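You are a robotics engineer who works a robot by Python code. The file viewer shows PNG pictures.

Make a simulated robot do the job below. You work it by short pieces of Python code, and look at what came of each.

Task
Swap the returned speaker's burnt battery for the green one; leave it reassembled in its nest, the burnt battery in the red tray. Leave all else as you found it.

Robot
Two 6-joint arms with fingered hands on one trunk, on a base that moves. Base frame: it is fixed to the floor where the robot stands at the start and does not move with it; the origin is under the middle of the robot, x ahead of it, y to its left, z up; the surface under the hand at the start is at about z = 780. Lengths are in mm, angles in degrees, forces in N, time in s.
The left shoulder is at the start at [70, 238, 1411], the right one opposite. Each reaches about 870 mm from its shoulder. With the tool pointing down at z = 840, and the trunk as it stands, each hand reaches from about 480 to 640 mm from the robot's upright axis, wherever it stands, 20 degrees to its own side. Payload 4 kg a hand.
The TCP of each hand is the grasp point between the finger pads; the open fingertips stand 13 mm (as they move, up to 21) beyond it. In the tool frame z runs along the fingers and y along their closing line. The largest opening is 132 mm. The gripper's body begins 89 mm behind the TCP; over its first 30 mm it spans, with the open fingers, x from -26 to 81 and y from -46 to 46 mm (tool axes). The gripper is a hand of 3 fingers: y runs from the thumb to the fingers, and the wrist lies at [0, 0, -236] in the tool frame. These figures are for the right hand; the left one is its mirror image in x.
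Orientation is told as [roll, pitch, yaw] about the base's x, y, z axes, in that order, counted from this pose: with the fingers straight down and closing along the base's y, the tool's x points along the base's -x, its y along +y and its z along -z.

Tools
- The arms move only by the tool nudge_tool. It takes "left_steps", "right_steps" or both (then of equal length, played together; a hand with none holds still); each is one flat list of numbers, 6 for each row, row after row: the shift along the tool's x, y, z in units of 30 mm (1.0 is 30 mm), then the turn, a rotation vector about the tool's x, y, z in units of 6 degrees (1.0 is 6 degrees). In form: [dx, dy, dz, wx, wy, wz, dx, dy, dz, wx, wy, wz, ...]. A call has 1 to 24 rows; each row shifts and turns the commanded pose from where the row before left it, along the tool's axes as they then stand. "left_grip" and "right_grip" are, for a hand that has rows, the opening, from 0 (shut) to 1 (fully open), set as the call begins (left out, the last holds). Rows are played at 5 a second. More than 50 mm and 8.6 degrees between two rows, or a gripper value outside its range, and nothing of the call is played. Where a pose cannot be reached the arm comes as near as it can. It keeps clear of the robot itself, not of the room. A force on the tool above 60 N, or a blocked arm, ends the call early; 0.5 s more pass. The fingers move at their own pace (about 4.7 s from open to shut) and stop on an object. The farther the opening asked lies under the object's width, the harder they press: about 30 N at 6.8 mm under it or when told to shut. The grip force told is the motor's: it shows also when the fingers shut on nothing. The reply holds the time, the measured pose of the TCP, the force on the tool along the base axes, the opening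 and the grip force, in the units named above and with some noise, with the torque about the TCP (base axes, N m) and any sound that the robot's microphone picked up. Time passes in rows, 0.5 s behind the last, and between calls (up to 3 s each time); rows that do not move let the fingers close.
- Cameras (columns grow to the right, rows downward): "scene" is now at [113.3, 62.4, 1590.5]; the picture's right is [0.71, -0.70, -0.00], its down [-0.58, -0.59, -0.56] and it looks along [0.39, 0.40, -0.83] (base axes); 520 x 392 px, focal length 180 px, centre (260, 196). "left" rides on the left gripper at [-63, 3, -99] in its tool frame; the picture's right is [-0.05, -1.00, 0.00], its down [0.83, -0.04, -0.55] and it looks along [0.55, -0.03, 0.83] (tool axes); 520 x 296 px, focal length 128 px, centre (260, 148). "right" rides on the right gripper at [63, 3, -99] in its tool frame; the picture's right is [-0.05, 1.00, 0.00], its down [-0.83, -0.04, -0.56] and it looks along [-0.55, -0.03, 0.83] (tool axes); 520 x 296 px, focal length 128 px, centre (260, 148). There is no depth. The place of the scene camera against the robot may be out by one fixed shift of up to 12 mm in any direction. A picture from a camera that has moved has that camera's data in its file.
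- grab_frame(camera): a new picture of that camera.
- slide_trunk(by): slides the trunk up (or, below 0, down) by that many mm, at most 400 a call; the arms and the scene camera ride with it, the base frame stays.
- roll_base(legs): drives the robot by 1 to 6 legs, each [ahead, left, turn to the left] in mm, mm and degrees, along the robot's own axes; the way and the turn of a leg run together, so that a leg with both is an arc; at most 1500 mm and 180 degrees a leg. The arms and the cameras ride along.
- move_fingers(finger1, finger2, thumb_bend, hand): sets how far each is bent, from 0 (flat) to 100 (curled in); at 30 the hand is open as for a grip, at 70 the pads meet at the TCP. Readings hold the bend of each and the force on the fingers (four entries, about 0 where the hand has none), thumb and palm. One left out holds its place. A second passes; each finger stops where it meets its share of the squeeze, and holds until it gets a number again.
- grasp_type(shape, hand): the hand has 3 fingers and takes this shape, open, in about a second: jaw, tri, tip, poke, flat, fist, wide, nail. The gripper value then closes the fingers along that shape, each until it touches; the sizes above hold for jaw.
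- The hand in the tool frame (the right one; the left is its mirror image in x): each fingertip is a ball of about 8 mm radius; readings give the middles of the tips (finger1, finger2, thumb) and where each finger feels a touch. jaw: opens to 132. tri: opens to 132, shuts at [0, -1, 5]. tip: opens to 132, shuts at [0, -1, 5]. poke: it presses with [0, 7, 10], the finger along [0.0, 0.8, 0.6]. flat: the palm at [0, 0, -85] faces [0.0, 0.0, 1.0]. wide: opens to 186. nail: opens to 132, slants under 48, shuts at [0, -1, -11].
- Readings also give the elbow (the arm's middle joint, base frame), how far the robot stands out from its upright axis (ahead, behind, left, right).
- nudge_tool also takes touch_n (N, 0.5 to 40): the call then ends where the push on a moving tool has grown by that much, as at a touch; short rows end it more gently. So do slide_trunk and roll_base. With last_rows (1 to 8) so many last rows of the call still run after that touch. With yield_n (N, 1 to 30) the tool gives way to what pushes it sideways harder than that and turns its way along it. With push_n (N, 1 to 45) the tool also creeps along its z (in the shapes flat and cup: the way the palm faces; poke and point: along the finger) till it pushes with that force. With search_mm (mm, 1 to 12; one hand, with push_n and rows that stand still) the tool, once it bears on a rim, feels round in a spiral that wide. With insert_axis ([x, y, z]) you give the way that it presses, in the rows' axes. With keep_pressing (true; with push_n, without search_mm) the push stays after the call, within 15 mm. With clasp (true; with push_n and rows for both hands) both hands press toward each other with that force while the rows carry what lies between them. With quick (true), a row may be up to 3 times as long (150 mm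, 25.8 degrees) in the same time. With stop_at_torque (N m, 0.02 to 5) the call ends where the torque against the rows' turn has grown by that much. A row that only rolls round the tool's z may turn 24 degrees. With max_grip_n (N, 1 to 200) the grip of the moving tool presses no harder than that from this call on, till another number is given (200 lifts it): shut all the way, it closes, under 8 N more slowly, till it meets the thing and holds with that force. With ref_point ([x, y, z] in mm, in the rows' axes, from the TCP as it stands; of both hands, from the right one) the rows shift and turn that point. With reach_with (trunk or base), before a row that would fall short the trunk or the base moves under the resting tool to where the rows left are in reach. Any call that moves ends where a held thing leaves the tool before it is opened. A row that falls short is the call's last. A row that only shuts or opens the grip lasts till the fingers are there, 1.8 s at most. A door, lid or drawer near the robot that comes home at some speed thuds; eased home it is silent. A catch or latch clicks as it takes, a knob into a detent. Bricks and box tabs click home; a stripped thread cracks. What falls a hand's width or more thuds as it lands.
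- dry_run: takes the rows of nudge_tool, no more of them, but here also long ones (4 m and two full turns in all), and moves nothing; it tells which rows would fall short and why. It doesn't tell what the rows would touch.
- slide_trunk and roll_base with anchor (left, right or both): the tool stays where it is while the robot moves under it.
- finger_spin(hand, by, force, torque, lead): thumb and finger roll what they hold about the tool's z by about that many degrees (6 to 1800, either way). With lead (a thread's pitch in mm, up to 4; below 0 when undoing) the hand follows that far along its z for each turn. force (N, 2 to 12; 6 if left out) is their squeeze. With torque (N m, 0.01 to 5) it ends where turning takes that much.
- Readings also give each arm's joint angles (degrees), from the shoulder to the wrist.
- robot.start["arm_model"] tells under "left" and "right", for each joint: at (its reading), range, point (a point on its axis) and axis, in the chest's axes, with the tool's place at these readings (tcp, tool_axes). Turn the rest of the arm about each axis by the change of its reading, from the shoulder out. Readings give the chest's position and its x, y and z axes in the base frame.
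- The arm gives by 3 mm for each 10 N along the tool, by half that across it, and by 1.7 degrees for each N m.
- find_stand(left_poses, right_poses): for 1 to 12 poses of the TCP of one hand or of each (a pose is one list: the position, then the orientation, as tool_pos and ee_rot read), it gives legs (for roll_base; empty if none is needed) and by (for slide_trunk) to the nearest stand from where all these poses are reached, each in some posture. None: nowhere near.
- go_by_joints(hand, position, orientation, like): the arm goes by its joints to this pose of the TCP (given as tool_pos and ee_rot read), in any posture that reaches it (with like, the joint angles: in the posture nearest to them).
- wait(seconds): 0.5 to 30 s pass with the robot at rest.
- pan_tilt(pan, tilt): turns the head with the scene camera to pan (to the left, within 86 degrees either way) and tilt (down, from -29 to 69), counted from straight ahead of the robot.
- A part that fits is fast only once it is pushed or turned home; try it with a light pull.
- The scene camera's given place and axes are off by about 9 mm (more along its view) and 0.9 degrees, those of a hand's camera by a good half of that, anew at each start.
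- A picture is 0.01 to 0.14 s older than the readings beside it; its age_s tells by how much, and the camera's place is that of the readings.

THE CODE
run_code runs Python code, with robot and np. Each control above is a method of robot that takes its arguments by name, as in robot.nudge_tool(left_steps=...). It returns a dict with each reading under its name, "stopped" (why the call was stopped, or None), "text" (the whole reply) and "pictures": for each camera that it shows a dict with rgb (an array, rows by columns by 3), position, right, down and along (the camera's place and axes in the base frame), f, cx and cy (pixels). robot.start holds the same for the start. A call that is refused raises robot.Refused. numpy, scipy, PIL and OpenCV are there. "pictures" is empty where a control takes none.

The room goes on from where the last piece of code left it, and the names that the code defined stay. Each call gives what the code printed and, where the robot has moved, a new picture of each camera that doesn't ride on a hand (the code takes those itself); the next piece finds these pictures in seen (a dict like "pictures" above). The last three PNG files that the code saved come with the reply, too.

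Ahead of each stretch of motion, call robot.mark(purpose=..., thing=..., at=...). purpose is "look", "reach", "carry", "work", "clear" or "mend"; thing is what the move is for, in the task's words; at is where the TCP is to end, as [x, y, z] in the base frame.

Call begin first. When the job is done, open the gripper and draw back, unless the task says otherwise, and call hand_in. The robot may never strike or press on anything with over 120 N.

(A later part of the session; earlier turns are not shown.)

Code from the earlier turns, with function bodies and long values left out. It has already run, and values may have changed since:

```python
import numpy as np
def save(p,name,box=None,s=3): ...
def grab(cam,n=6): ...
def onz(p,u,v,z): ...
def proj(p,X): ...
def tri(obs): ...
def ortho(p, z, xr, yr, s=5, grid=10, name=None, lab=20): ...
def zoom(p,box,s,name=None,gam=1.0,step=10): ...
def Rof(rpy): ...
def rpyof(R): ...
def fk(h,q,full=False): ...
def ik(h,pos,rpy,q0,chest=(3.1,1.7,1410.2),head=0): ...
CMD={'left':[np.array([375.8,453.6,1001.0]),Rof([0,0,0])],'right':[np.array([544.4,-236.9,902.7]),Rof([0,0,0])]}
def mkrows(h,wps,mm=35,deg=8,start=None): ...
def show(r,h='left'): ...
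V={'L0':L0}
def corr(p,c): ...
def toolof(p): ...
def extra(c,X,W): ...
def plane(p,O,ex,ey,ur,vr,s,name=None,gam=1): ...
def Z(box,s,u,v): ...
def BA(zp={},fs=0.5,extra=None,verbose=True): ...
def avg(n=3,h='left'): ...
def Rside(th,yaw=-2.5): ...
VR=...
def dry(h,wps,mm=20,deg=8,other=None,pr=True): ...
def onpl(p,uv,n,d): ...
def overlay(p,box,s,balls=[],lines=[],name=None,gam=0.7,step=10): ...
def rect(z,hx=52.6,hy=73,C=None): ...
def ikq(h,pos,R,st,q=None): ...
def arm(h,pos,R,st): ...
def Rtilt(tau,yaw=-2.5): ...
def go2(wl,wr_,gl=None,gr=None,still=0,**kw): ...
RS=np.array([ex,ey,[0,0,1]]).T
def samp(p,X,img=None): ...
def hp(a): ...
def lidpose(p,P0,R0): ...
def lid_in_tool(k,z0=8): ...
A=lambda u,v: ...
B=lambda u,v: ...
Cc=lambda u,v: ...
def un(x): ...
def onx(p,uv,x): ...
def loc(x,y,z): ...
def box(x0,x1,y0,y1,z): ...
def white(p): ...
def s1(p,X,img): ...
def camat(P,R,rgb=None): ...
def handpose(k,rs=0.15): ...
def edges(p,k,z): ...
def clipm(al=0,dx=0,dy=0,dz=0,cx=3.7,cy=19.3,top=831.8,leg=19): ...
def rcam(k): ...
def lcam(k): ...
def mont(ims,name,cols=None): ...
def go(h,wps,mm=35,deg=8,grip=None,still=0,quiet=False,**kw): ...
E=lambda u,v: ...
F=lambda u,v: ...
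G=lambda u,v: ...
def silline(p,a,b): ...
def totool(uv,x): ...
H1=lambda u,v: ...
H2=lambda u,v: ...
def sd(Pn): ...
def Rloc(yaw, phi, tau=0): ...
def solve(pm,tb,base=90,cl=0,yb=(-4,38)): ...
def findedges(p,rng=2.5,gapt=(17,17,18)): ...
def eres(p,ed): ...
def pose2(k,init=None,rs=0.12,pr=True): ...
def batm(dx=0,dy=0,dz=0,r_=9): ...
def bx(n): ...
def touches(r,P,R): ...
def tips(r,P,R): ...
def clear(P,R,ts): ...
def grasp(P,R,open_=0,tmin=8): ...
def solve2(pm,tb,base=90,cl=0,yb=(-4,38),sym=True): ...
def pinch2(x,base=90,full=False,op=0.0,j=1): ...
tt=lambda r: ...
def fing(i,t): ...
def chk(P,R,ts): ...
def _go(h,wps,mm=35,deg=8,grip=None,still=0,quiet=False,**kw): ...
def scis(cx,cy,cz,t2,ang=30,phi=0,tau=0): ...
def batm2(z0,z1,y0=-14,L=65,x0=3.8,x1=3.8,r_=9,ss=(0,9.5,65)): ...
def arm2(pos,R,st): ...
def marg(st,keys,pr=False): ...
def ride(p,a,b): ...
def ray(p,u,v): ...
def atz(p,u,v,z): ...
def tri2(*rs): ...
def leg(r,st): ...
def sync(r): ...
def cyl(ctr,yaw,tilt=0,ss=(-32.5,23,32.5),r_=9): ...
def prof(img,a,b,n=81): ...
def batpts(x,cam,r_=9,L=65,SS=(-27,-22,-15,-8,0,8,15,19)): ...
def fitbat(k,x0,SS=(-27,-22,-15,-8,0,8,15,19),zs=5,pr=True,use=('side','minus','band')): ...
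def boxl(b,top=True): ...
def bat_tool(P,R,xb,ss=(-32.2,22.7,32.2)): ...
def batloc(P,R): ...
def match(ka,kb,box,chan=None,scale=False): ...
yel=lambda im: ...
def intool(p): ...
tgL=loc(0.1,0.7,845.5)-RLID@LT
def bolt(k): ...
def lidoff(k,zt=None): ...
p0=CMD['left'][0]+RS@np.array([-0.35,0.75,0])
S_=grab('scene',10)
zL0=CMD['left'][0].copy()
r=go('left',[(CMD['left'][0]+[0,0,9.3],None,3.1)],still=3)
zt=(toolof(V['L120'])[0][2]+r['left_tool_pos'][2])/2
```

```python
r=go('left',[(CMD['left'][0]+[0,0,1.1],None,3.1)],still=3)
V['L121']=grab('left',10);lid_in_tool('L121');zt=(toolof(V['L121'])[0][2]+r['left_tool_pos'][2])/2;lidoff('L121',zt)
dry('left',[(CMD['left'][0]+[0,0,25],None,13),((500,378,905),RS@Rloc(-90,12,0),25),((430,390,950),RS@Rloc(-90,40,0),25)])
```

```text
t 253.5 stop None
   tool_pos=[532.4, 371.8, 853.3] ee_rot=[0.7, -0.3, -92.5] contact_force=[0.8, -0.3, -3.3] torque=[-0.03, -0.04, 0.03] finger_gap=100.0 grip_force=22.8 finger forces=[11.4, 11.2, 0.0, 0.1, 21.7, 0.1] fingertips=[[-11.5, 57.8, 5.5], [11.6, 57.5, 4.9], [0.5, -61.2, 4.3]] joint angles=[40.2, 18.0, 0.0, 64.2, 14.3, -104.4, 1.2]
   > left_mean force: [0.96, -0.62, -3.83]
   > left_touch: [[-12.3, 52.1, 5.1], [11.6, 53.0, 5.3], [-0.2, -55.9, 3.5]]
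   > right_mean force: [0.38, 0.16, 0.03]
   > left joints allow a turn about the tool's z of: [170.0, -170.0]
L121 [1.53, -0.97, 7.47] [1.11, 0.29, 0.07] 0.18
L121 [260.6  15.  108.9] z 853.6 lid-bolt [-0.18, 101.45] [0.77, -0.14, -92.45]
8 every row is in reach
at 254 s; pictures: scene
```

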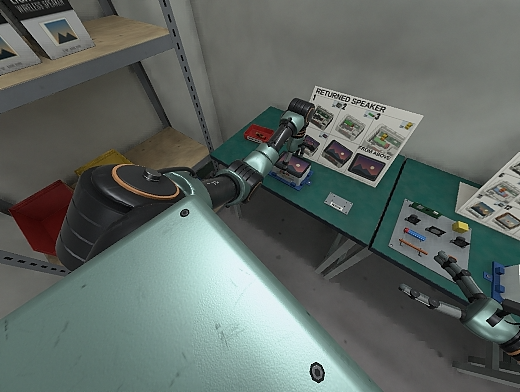

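```python
robot.mark(purpose='clear',thing='speaker lid',at=[430,390,950])
r=go('left',[(CMD['left'][0]+[0,0,-3],None,3.1)],grip=1,still=4)
assert r['left_finger_gap']>118
V['L122']=grab('left',10);lid_in_tool('L122');zt=(toolof(V['L122'])[0][2]+r['left_tool_pos'][2])/2;lidoff('L122',zt);lidoff('L122')
r=go('left',[(CMD['left'][0]+[0,0,28],None,14),((500,378,908),RS@Rloc(-90,12,0),25),((430,390,950),RS@Rloc(-90,36,0),25)])
V['L123']=grab('left',10);VR['R63']=grab('right',10);S_=grab('scene',12)
zoom(S_,(220,105,370,225),7,'a.png',0.7,10);zoom(V['L123'],(100,20,380,240),4,'b.png',0.7,20);zoom(VR['R63'],(250,30,420,150),6,'c.png',0.7,20)
```

```text
t 254.7 stop None
   tool_pos=[532.1, 372.3, 851.3] ee_rot=[0.7, -0.2, -92.5] contact_force=[-0.2, -0.2, 0.1] torque=[0.0, -0.05, 0.02] finger_gap=131.0 grip_force=0.1 finger forces=[0.1, 0.0, 0.0, 0.1, 0.0, 0.1] fingertips=[[-11.8, 74.4, 4.8], [11.7, 75.1, 4.6], [-0.2, -76.0, 4.3]] joint angles=[40.3, 17.9, 0.0, 63.6, 14.2, -104.0, 1.1]
   > left_mean force: [-0.24, 0.24, 0.31]
   > right_mean force: [-0.01, -0.3, 0.16]
   > left joints allow a turn about the tool's z of: [170.0, -170.0]
L122 [1.9, -0.56, 5.94] [1.14, 0.46, 0.07] 0.18
L122 [260.3  15.1 111.4] z 851.7 lid-bolt [-0.13, 101.37] [0.84, -0.18, -92.43]
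L122 [260.3  15.1 111.4] z 851.5 lid-bolt [-0.13, 101.3] [0.84, -0.18, -92.43]
t 256.9 stop None
   tool_pos=[431.4, 387.5, 950.6] ee_rot=[35.8, -0.1, -92.6] contact_force=[-0.2, -0.2, 0.5] torque=[0.0, 0.01, 0.02] finger_gap=131.3 grip_force=0.1 finger forces=[0.0, 0.1, 0.1, 0.1, 0.0, 0.1] fingertips=[[-11.8, 74.4, 4.8], [11.7, 75.1, 4.6], [-0.2, -76.0, 4.3]] joint angles=[-3.7, 54.1, 0.0, 127.6, 35.3, -79.7, 38.8]
   > left joints allow a turn about the tool's z of: [210.0, -130.0]
at 257 s; pictures: scene, a.png, b.png, c.png
```

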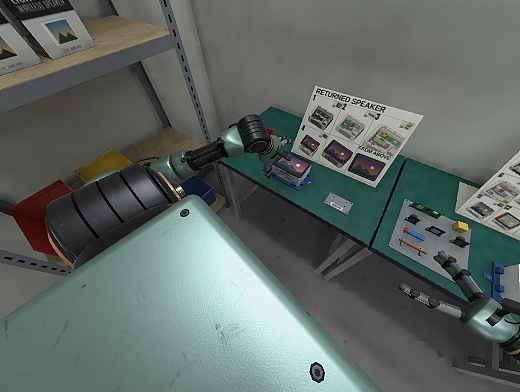

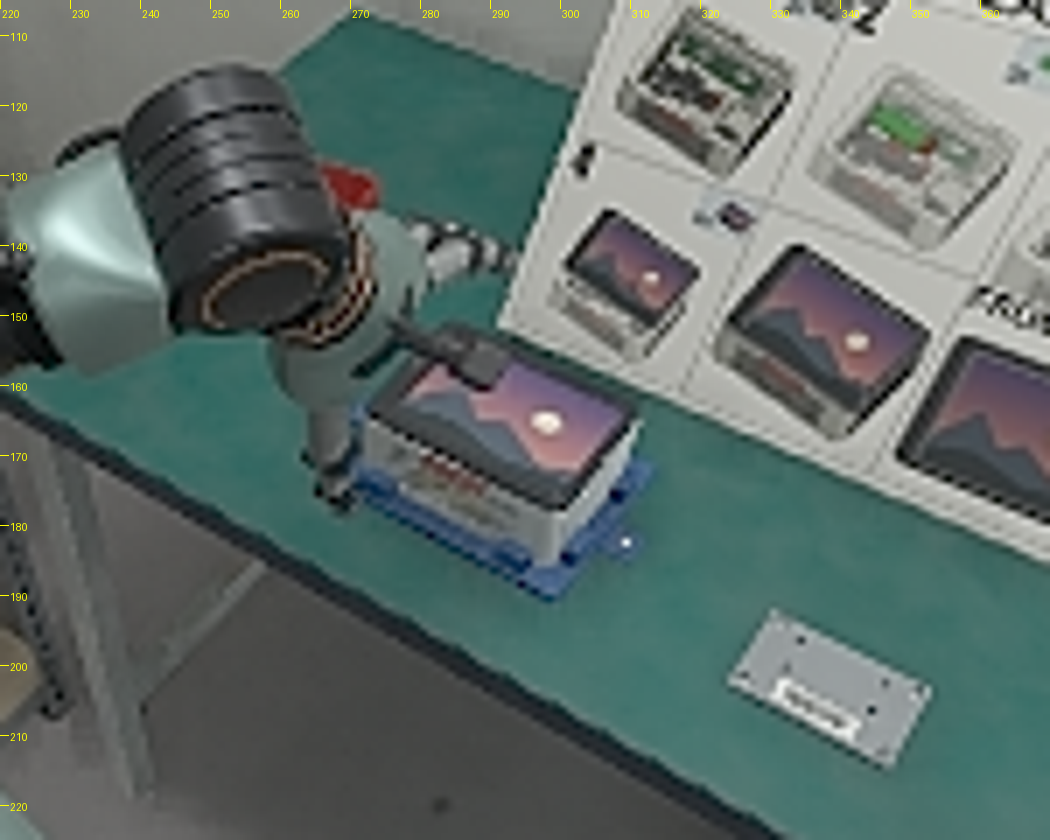

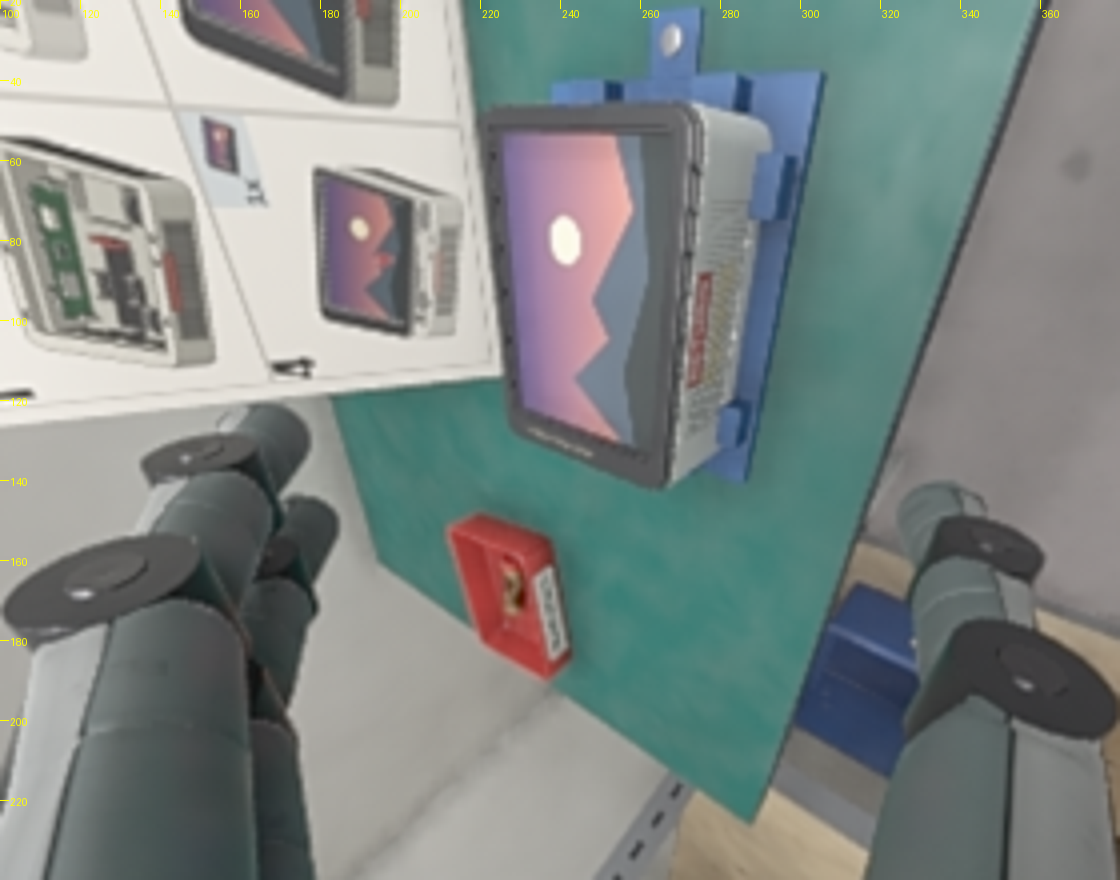

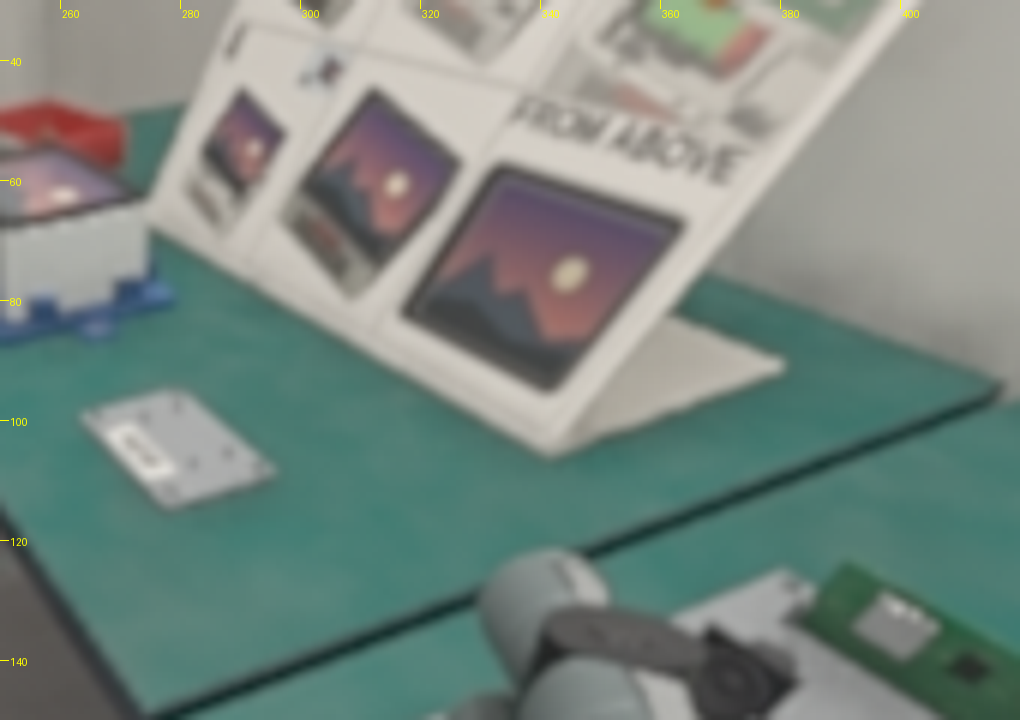

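Request:
hand_in()

```text
Handed in.
```

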